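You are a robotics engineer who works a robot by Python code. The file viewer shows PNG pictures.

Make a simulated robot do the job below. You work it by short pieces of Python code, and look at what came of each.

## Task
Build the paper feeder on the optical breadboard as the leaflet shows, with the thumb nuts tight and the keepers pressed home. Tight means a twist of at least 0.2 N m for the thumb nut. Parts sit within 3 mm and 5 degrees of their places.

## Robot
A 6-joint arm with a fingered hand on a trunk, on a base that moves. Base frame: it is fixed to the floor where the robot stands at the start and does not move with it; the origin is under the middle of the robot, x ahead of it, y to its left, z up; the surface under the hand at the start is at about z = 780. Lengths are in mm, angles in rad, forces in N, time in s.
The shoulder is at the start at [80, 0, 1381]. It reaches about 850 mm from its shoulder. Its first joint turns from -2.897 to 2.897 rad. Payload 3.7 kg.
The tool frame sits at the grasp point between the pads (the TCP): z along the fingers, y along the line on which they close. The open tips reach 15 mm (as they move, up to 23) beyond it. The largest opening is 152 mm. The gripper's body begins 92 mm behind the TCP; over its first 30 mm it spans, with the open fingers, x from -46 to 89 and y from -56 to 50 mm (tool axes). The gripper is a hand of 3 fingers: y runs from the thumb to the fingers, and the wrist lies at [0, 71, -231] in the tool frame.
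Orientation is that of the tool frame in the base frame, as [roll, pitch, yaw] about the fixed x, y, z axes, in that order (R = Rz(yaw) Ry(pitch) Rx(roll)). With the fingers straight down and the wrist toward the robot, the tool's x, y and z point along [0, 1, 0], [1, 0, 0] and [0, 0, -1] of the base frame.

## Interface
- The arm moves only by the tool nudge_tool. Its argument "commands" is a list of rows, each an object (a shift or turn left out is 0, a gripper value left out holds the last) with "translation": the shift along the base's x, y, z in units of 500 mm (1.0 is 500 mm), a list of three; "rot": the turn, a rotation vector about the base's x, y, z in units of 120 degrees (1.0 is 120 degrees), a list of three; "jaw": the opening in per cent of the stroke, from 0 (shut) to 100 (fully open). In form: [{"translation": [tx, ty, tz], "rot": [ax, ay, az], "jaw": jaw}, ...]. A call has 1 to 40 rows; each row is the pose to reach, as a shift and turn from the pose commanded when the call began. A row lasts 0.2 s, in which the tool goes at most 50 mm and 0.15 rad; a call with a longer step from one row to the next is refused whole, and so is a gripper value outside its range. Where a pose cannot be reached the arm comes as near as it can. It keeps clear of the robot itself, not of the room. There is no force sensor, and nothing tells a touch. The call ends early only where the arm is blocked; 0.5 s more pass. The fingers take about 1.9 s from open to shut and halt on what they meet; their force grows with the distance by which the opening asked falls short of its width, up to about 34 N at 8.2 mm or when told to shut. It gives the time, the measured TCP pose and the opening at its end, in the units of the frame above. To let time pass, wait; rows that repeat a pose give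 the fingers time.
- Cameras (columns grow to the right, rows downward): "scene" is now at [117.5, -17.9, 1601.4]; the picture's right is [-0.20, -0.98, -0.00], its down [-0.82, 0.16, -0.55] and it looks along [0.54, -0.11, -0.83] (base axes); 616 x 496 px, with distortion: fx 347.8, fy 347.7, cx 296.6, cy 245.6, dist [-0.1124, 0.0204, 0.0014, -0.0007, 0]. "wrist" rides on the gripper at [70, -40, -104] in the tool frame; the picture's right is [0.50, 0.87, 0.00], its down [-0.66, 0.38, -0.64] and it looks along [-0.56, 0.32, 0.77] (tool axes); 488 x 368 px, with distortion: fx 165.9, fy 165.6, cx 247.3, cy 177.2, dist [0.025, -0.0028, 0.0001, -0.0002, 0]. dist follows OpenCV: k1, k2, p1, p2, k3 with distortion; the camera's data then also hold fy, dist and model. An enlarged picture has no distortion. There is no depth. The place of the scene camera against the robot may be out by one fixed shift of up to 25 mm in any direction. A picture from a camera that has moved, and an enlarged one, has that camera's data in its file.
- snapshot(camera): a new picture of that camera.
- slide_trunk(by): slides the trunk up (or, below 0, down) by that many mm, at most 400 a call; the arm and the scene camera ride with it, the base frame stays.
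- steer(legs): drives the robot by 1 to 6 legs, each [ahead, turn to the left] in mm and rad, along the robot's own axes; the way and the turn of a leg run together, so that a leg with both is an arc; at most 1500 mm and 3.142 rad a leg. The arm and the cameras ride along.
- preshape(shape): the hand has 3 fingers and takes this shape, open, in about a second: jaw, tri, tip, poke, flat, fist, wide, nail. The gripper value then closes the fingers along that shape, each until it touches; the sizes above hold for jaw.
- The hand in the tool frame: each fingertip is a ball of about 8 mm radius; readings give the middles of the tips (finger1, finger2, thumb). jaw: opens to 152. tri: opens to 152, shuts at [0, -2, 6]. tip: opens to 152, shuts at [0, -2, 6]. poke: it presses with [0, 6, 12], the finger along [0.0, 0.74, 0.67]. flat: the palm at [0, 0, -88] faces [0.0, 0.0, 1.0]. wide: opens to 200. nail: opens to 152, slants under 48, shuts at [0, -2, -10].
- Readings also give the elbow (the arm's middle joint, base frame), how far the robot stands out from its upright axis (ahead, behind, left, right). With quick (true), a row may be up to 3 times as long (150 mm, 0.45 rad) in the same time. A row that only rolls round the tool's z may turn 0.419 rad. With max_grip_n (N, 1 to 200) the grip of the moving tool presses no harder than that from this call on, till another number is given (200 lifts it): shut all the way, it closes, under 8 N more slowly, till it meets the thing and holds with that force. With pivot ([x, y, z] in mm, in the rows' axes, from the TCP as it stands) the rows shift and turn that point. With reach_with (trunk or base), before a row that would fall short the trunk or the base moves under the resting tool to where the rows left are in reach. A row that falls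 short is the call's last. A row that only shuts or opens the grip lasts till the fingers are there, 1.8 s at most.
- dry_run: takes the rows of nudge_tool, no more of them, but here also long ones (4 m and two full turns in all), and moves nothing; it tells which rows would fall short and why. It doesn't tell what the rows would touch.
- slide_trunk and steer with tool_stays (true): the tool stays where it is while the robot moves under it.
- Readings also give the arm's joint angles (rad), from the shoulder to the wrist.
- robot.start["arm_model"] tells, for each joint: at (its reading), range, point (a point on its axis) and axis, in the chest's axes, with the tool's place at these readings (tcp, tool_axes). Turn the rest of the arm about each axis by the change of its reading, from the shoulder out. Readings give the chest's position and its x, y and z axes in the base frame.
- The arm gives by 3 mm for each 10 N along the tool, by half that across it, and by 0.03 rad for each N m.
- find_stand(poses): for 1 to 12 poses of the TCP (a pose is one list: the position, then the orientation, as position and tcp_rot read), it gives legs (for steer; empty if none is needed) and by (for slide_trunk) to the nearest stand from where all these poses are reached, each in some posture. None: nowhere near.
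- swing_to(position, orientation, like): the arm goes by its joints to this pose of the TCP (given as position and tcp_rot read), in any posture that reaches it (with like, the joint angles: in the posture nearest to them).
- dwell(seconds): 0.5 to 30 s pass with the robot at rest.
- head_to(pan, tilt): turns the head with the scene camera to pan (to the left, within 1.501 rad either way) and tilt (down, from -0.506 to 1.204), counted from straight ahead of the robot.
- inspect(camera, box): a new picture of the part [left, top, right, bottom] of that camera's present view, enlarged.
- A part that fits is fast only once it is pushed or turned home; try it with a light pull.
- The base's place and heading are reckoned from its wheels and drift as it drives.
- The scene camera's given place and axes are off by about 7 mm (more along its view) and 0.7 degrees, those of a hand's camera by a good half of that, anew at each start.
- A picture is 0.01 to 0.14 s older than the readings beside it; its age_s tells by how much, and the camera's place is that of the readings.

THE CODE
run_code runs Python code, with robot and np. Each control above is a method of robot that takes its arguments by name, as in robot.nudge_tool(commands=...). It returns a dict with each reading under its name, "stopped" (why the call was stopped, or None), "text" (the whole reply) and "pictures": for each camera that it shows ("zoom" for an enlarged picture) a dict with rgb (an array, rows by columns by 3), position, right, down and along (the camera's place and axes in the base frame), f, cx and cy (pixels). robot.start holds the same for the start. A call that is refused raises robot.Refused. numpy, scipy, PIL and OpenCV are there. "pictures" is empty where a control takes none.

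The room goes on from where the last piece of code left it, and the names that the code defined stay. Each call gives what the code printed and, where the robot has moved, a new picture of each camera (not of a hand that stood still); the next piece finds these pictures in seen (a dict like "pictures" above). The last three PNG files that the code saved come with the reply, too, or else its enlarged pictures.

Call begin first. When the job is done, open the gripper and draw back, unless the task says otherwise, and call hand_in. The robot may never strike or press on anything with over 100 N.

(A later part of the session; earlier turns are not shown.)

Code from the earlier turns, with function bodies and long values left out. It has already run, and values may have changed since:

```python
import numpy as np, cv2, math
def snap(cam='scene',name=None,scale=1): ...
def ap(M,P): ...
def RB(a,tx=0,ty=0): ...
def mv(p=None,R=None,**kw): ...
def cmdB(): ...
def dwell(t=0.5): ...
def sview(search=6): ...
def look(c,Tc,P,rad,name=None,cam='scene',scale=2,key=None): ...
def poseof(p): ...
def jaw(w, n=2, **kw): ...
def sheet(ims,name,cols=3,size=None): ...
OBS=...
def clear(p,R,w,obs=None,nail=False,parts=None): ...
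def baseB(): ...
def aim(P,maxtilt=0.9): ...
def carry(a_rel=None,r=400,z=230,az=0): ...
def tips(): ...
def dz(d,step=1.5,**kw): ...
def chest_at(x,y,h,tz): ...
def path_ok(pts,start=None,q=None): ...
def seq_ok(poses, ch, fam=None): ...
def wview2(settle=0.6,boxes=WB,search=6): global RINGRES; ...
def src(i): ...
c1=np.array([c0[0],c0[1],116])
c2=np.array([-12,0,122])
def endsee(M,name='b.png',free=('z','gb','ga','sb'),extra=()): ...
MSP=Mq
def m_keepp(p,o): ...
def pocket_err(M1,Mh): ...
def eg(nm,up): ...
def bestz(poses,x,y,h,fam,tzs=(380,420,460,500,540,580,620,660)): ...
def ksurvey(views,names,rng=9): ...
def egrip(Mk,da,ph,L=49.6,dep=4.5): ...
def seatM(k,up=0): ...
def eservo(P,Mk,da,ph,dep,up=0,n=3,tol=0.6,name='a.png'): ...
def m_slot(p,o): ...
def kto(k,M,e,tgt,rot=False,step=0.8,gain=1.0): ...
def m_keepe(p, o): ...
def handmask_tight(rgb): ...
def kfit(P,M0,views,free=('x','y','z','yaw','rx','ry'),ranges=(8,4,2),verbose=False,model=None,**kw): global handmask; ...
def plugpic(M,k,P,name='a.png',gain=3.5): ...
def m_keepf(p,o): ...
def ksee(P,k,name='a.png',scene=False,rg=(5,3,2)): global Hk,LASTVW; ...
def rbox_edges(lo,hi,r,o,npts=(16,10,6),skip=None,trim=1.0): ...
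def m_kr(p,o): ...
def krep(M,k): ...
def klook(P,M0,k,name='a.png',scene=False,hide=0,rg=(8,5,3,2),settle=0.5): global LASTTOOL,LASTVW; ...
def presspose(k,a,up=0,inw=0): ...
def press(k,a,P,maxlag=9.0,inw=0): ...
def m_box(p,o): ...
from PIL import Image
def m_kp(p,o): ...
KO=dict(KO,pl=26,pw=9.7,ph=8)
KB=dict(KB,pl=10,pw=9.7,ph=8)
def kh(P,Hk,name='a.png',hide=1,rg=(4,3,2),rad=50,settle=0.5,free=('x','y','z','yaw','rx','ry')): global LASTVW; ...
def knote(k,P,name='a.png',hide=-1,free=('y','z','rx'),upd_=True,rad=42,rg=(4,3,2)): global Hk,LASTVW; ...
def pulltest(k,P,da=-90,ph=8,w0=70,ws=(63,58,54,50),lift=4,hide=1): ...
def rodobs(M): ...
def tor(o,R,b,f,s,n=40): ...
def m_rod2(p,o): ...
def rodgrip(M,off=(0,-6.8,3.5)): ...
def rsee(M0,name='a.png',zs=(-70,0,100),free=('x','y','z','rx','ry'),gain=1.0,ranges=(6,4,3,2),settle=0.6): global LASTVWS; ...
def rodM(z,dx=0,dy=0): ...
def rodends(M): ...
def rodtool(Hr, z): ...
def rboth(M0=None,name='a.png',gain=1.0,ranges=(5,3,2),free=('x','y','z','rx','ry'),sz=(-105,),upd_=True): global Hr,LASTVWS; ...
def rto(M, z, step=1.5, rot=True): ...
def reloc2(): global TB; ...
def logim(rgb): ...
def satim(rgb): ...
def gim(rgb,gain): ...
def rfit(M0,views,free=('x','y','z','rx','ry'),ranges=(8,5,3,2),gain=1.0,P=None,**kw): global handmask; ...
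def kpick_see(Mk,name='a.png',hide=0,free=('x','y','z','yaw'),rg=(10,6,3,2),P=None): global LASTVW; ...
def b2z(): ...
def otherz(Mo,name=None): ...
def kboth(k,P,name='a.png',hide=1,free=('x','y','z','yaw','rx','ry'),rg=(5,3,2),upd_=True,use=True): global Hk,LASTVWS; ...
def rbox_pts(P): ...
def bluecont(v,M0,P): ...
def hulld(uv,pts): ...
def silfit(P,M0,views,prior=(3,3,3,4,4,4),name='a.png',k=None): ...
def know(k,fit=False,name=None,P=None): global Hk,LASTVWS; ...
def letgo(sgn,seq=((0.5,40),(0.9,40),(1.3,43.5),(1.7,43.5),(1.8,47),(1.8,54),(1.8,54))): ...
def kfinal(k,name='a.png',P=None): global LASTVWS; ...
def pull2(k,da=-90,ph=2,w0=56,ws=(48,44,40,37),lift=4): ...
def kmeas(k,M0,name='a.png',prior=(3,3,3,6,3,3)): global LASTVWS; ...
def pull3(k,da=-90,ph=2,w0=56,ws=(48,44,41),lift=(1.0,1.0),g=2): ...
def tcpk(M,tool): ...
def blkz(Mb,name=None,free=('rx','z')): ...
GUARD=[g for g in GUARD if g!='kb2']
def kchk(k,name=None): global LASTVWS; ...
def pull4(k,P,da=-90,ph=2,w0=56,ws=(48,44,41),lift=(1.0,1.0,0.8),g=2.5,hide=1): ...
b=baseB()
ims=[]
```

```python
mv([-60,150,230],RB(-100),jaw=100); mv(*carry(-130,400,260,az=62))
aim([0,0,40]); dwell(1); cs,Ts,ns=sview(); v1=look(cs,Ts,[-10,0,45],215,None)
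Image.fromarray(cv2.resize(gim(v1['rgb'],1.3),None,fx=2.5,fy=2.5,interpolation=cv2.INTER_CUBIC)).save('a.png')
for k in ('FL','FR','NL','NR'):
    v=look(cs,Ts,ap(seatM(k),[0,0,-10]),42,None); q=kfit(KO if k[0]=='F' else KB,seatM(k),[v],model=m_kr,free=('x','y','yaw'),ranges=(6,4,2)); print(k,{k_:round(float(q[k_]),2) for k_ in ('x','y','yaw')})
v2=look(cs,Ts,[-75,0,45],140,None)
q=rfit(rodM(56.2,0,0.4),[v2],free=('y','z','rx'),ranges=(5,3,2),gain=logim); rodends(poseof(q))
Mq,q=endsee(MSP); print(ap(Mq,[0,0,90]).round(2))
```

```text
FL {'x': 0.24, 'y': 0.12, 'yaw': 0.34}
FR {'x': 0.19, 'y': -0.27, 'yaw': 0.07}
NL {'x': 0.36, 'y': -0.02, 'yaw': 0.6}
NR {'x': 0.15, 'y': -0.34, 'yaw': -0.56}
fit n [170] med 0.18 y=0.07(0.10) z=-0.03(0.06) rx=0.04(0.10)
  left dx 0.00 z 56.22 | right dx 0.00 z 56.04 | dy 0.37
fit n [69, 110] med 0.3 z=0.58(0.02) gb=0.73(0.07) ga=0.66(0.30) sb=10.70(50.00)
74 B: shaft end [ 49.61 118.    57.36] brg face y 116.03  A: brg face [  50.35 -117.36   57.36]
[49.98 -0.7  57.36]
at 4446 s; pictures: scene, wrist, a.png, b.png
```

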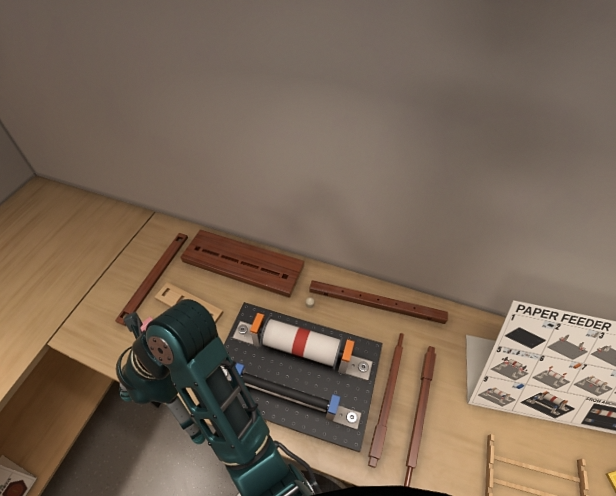

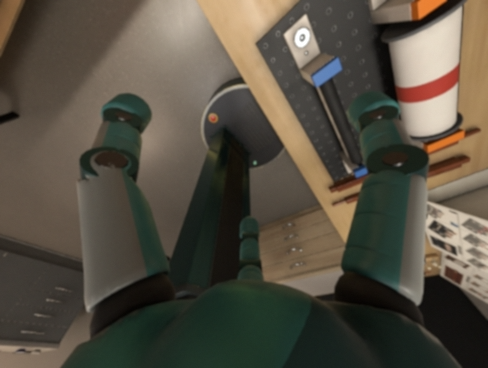

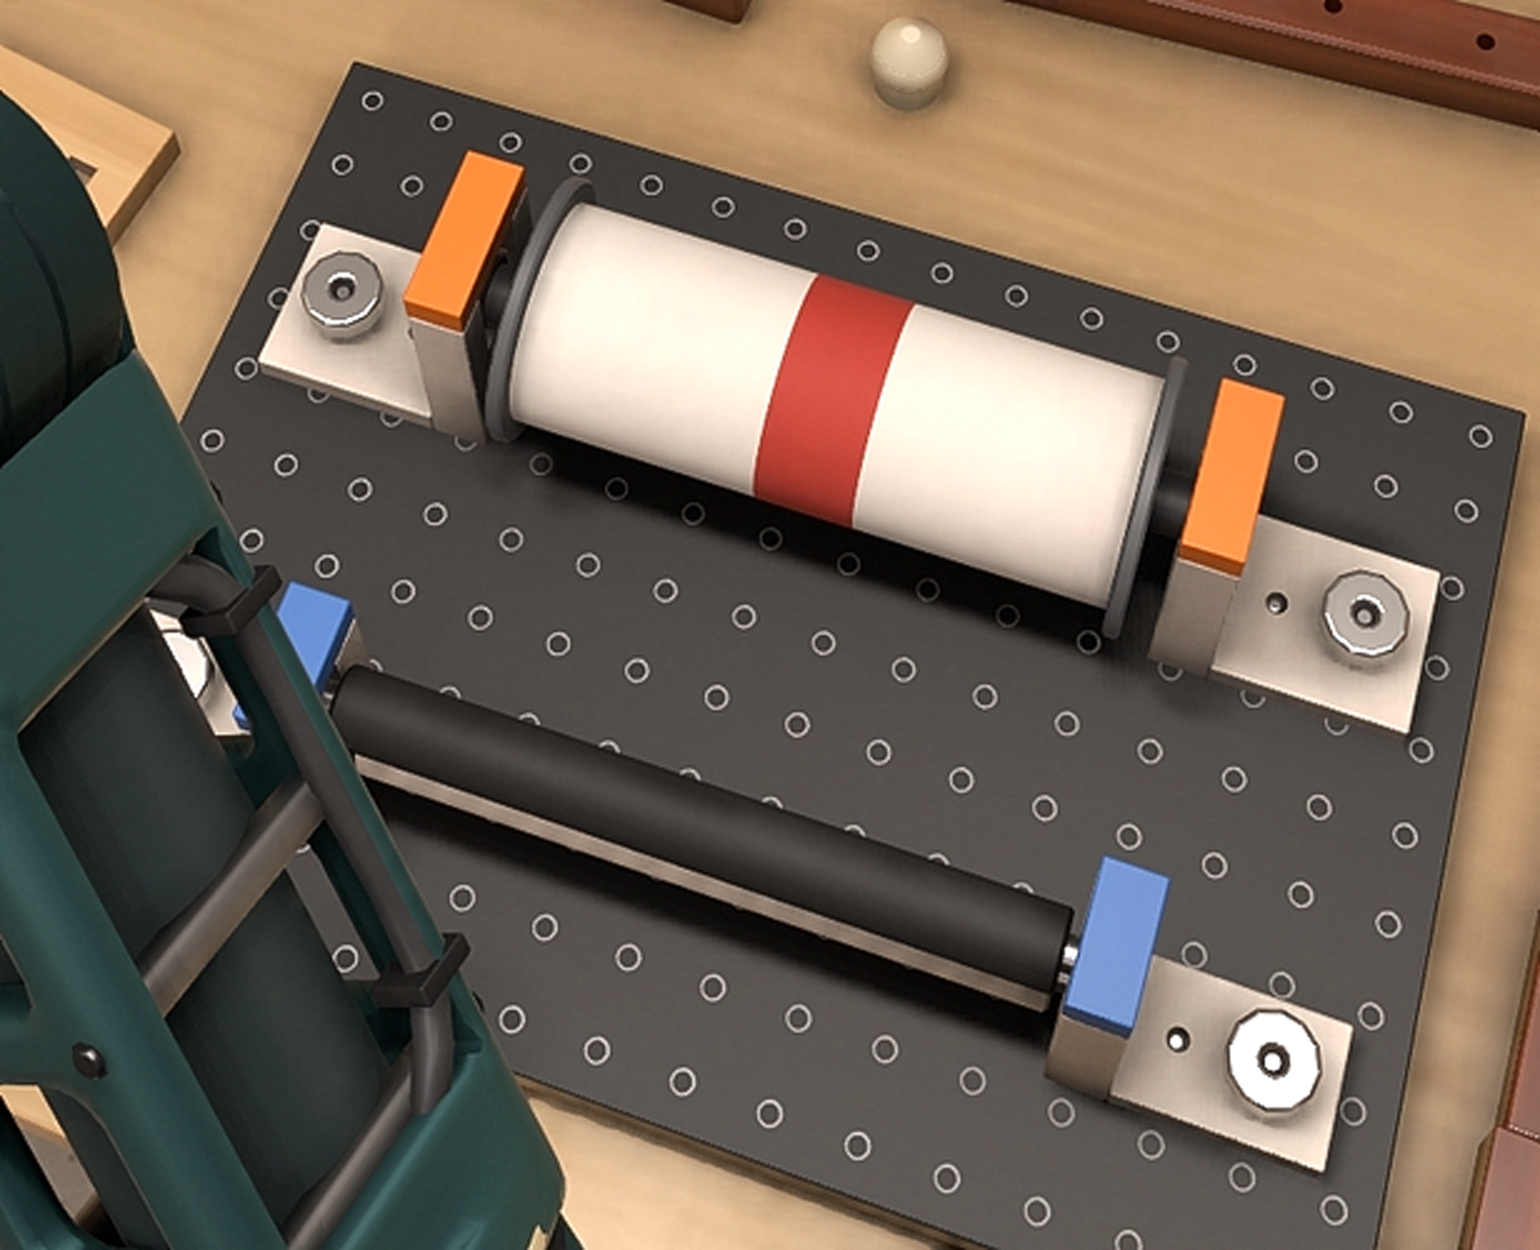

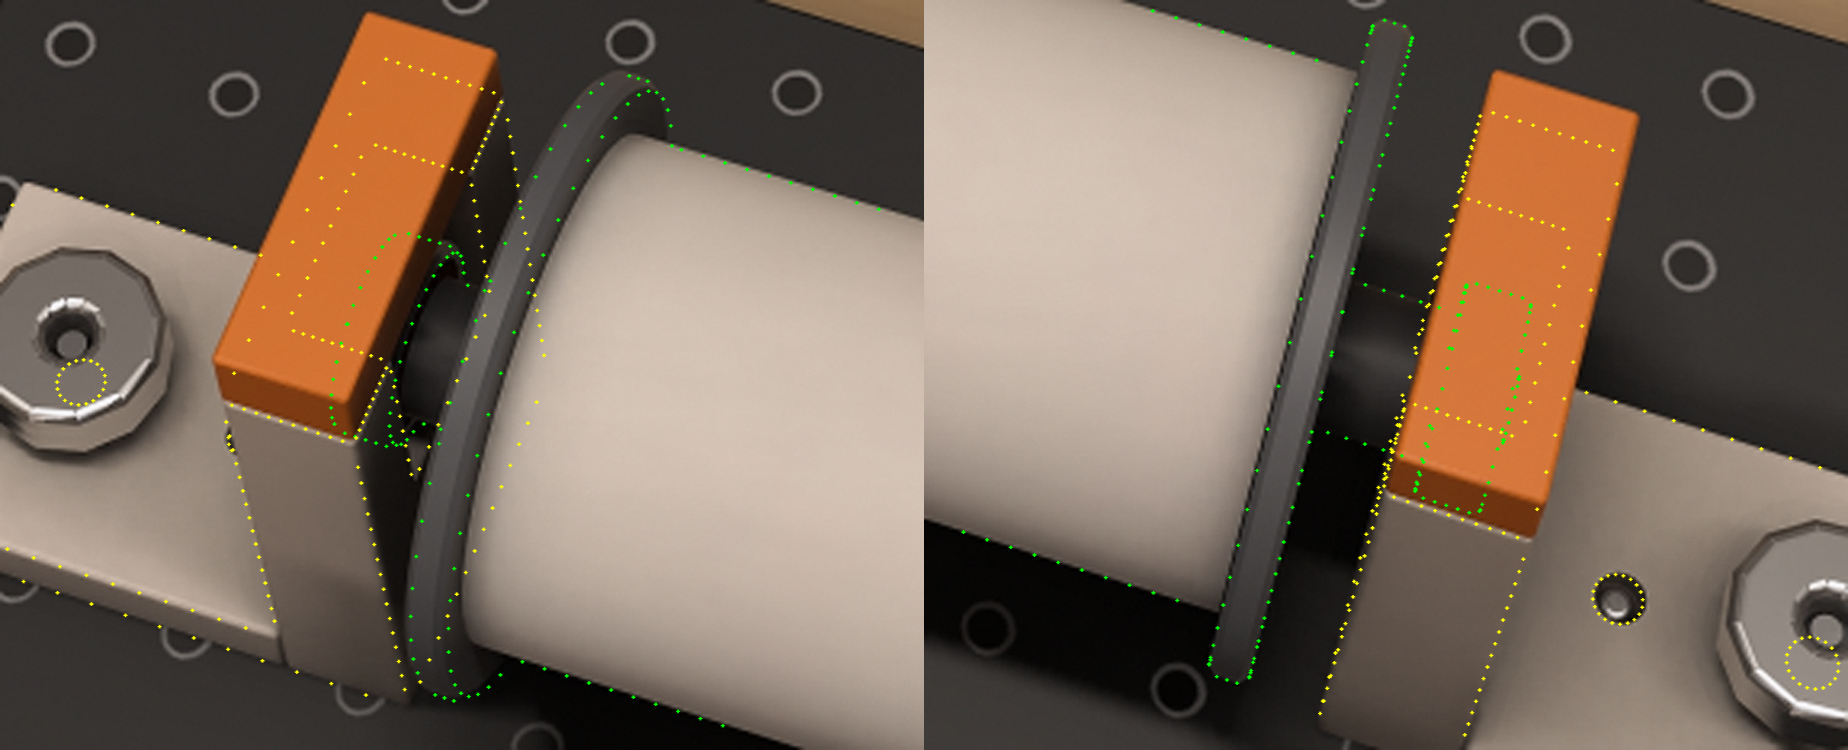

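```python
s0=robot.start['pictures']['scene']['rgb']
mv(*carry(-130,360,300,az=85))
aim([50,200,0]); dwell(0.5); c1=snap('scene')['rgb']
aim([50,-700,0]); dwell(0.5); c2=snap('scene')['rgb']
Image.fromarray(cv2.resize(s0,None,fx=2.5,fy=2.5,interpolation=cv2.INTER_CUBIC)).save('a.png')
sheet([cv2.resize(i,None,fx=1.55,fy=1.55,interpolation=cv2.INTER_CUBIC) for i in (c1,c2)],'b.png',cols=2)
```

```text
check fail at 2 of 4 [ 404.   73. 1088.] s None prev [-1.052  0.076  0.     2.372  0.678 -1.986  2.468] all [array([-1.15 ,  0.079,  0.   ,  2.421,  0.695, -2.028,  2.503]), array([-1.15 ,  0.079,  0.   ,  2.421, -2.447,  2.028, -0.639]), array([-1.15 ,  1.772,  0.   , -1.951,  2.202, -0.792, -0.225]), array([-1.15 ,  1.772,  0.   , -1.951, -0.94 ,  0.792,  2.916])]
Traceback (most recent call last):
  File "code406", line 3, in <module>
    mv(*carry(-130,360,300,az=85))
    ~~^^^^^^^^^^^^^^^^^^^^^^^^^^^^
  File "code18", line 9, in mv
    return move(None if p is None else ap(TB,p),None if R is None else TB[:3,:3]@R,**kw)
  File "code106", line 21, in move
    if chk and not check(ps): raise RuntimeError('unreachable')
                              ^^^^^^^^^^^^^^^^^^^^^^^^^^^^^^^^^
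RuntimeError: unreachable
at 4446 s; pictures: none, as the robot has not moved
```

```python
cp=carry(-130,410,260,az=88); assert path_ok([cp]); mv(*cp)
aim([50,200,0]); dwell(0.5); c1=snap('scene')['rgb']
aim([50,-700,0]); dwell(0.5); c2=snap('scene')['rgb']
Image.fromarray(cv2.resize(s0,None,fx=2.5,fy=2.5,interpolation=cv2.INTER_CUBIC)).save('a.png')
sheet([cv2.resize(i,None,fx=1.55,fy=1.55,interpolation=cv2.INTER_CUBIC) for i in (c1,c2)],'b.png',cols=2)
```

```text
at 4452 s; pictures: scene, wrist, a.png, b.png
```

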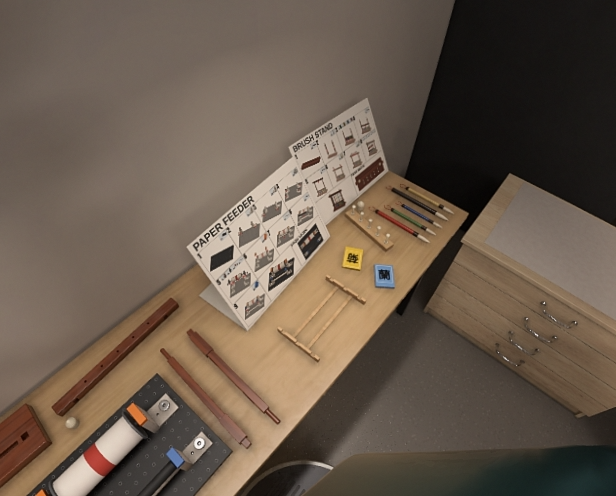

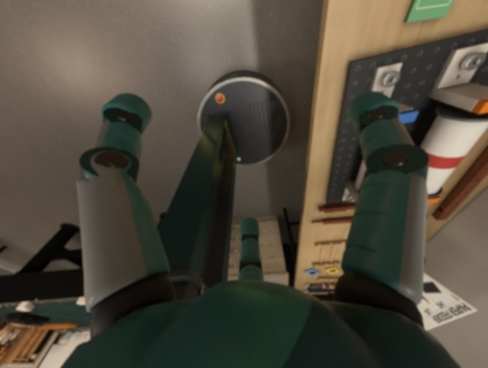

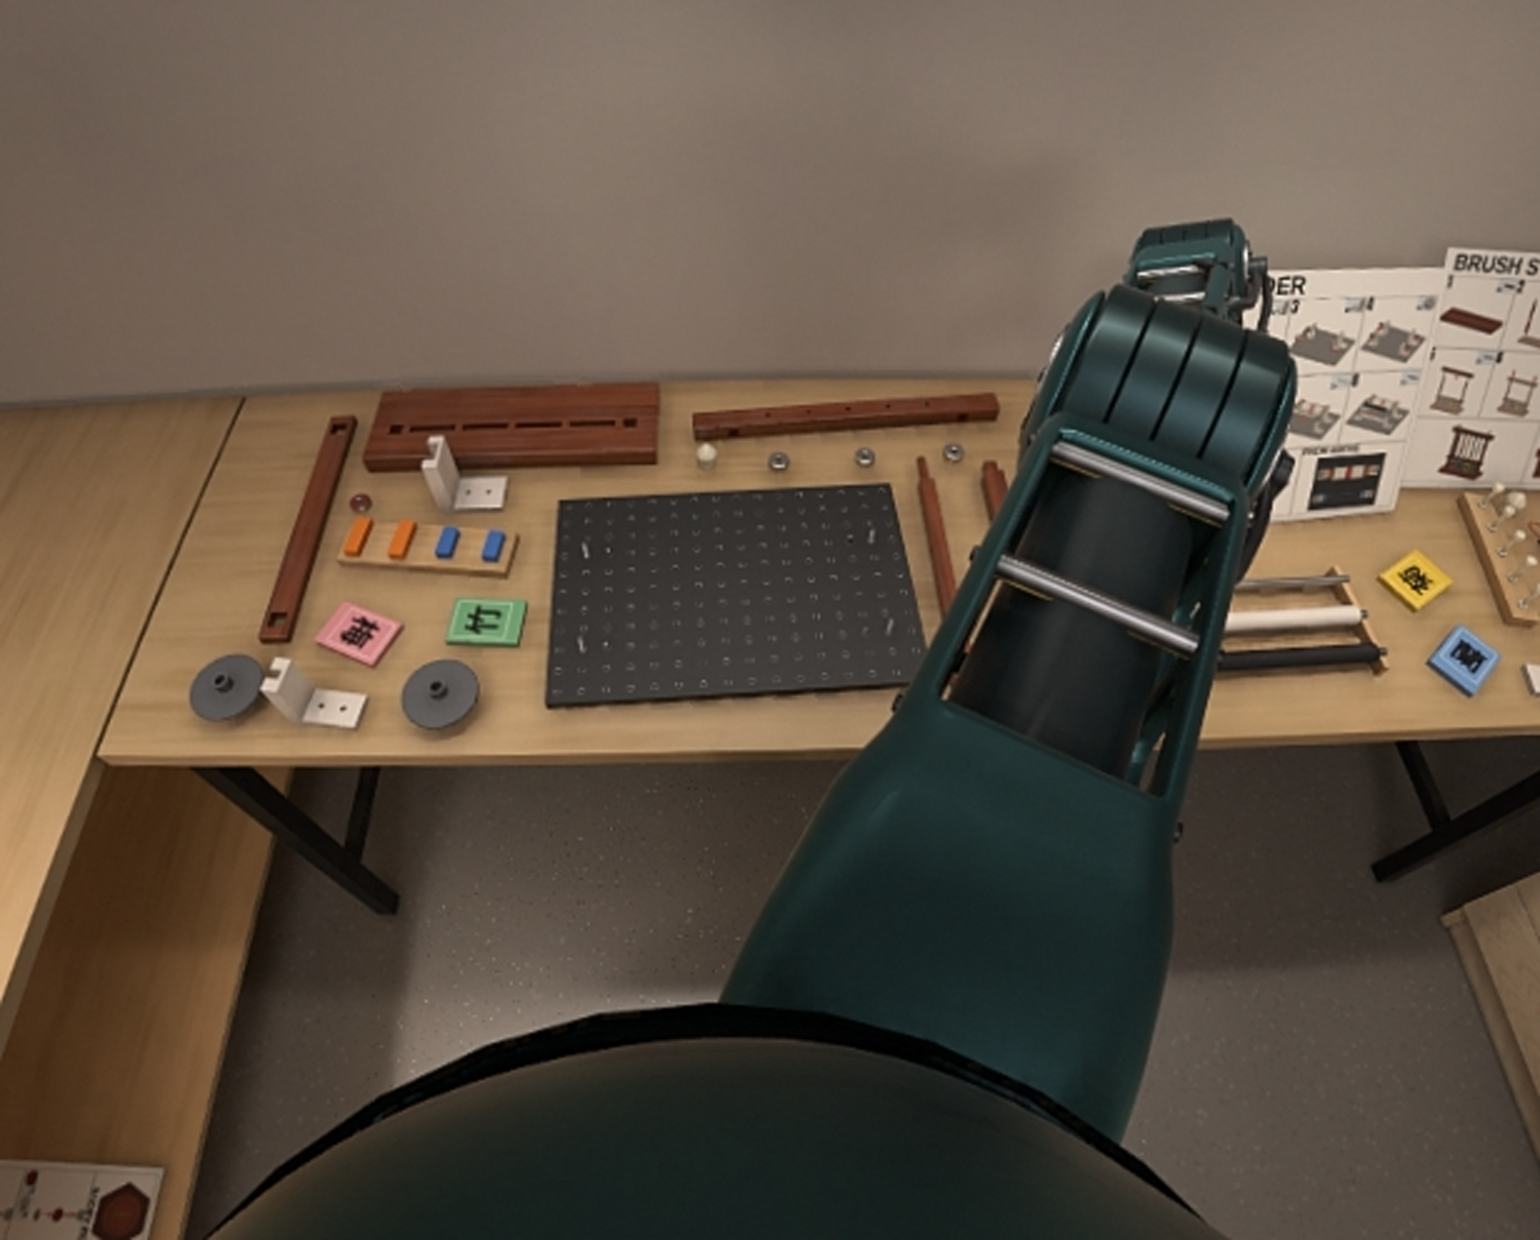

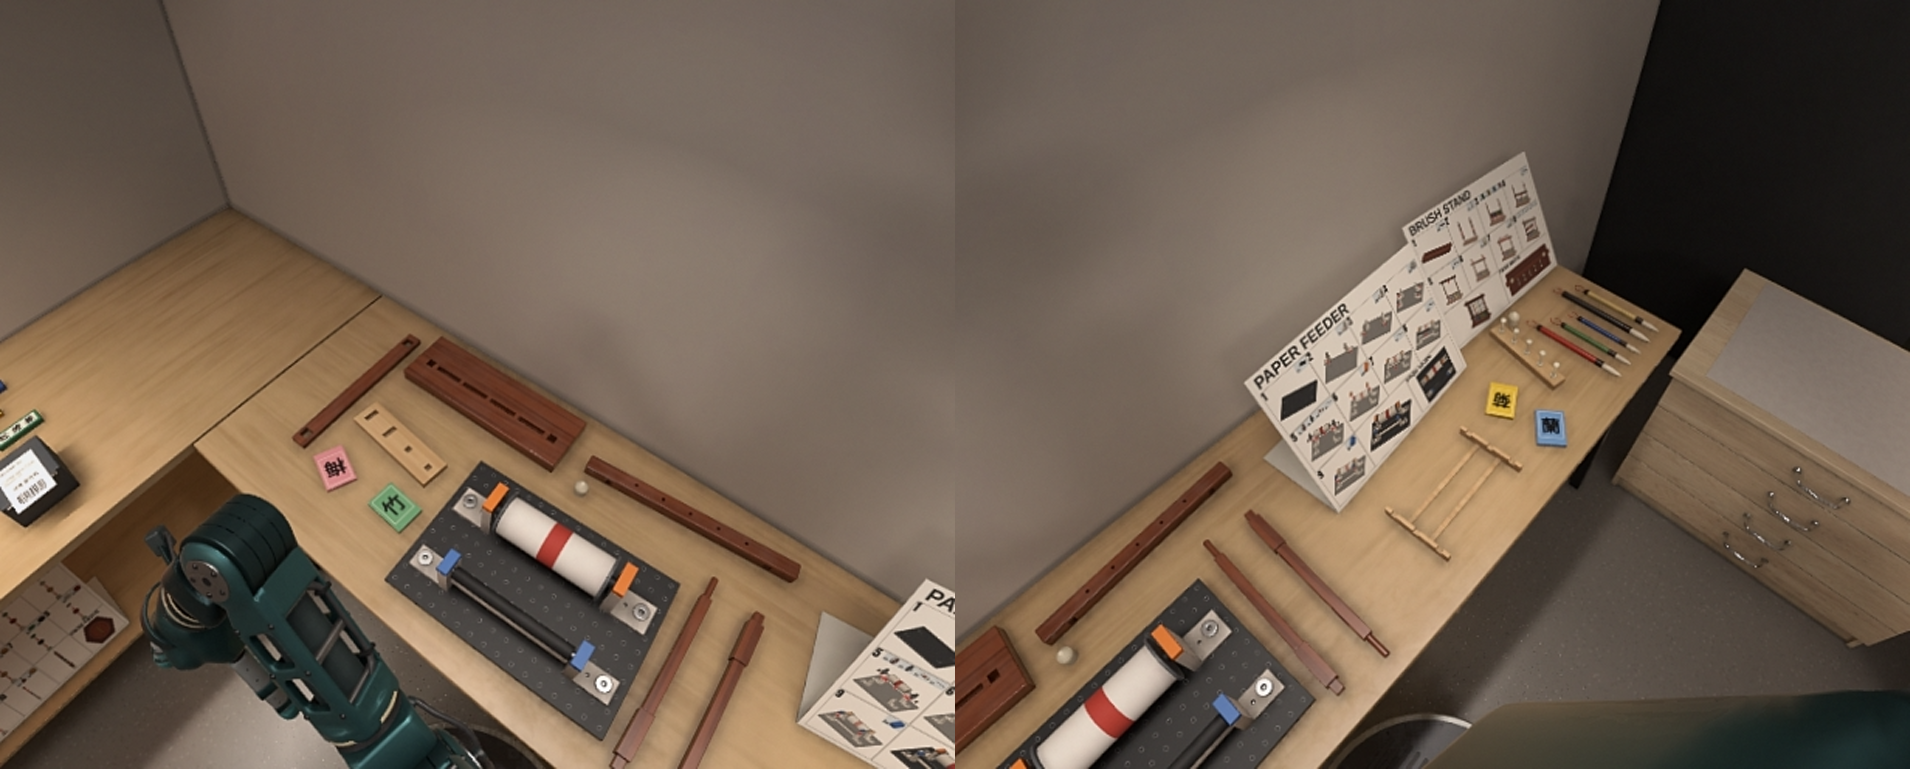

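Request:
hand_in()

```text
Handed in.
```

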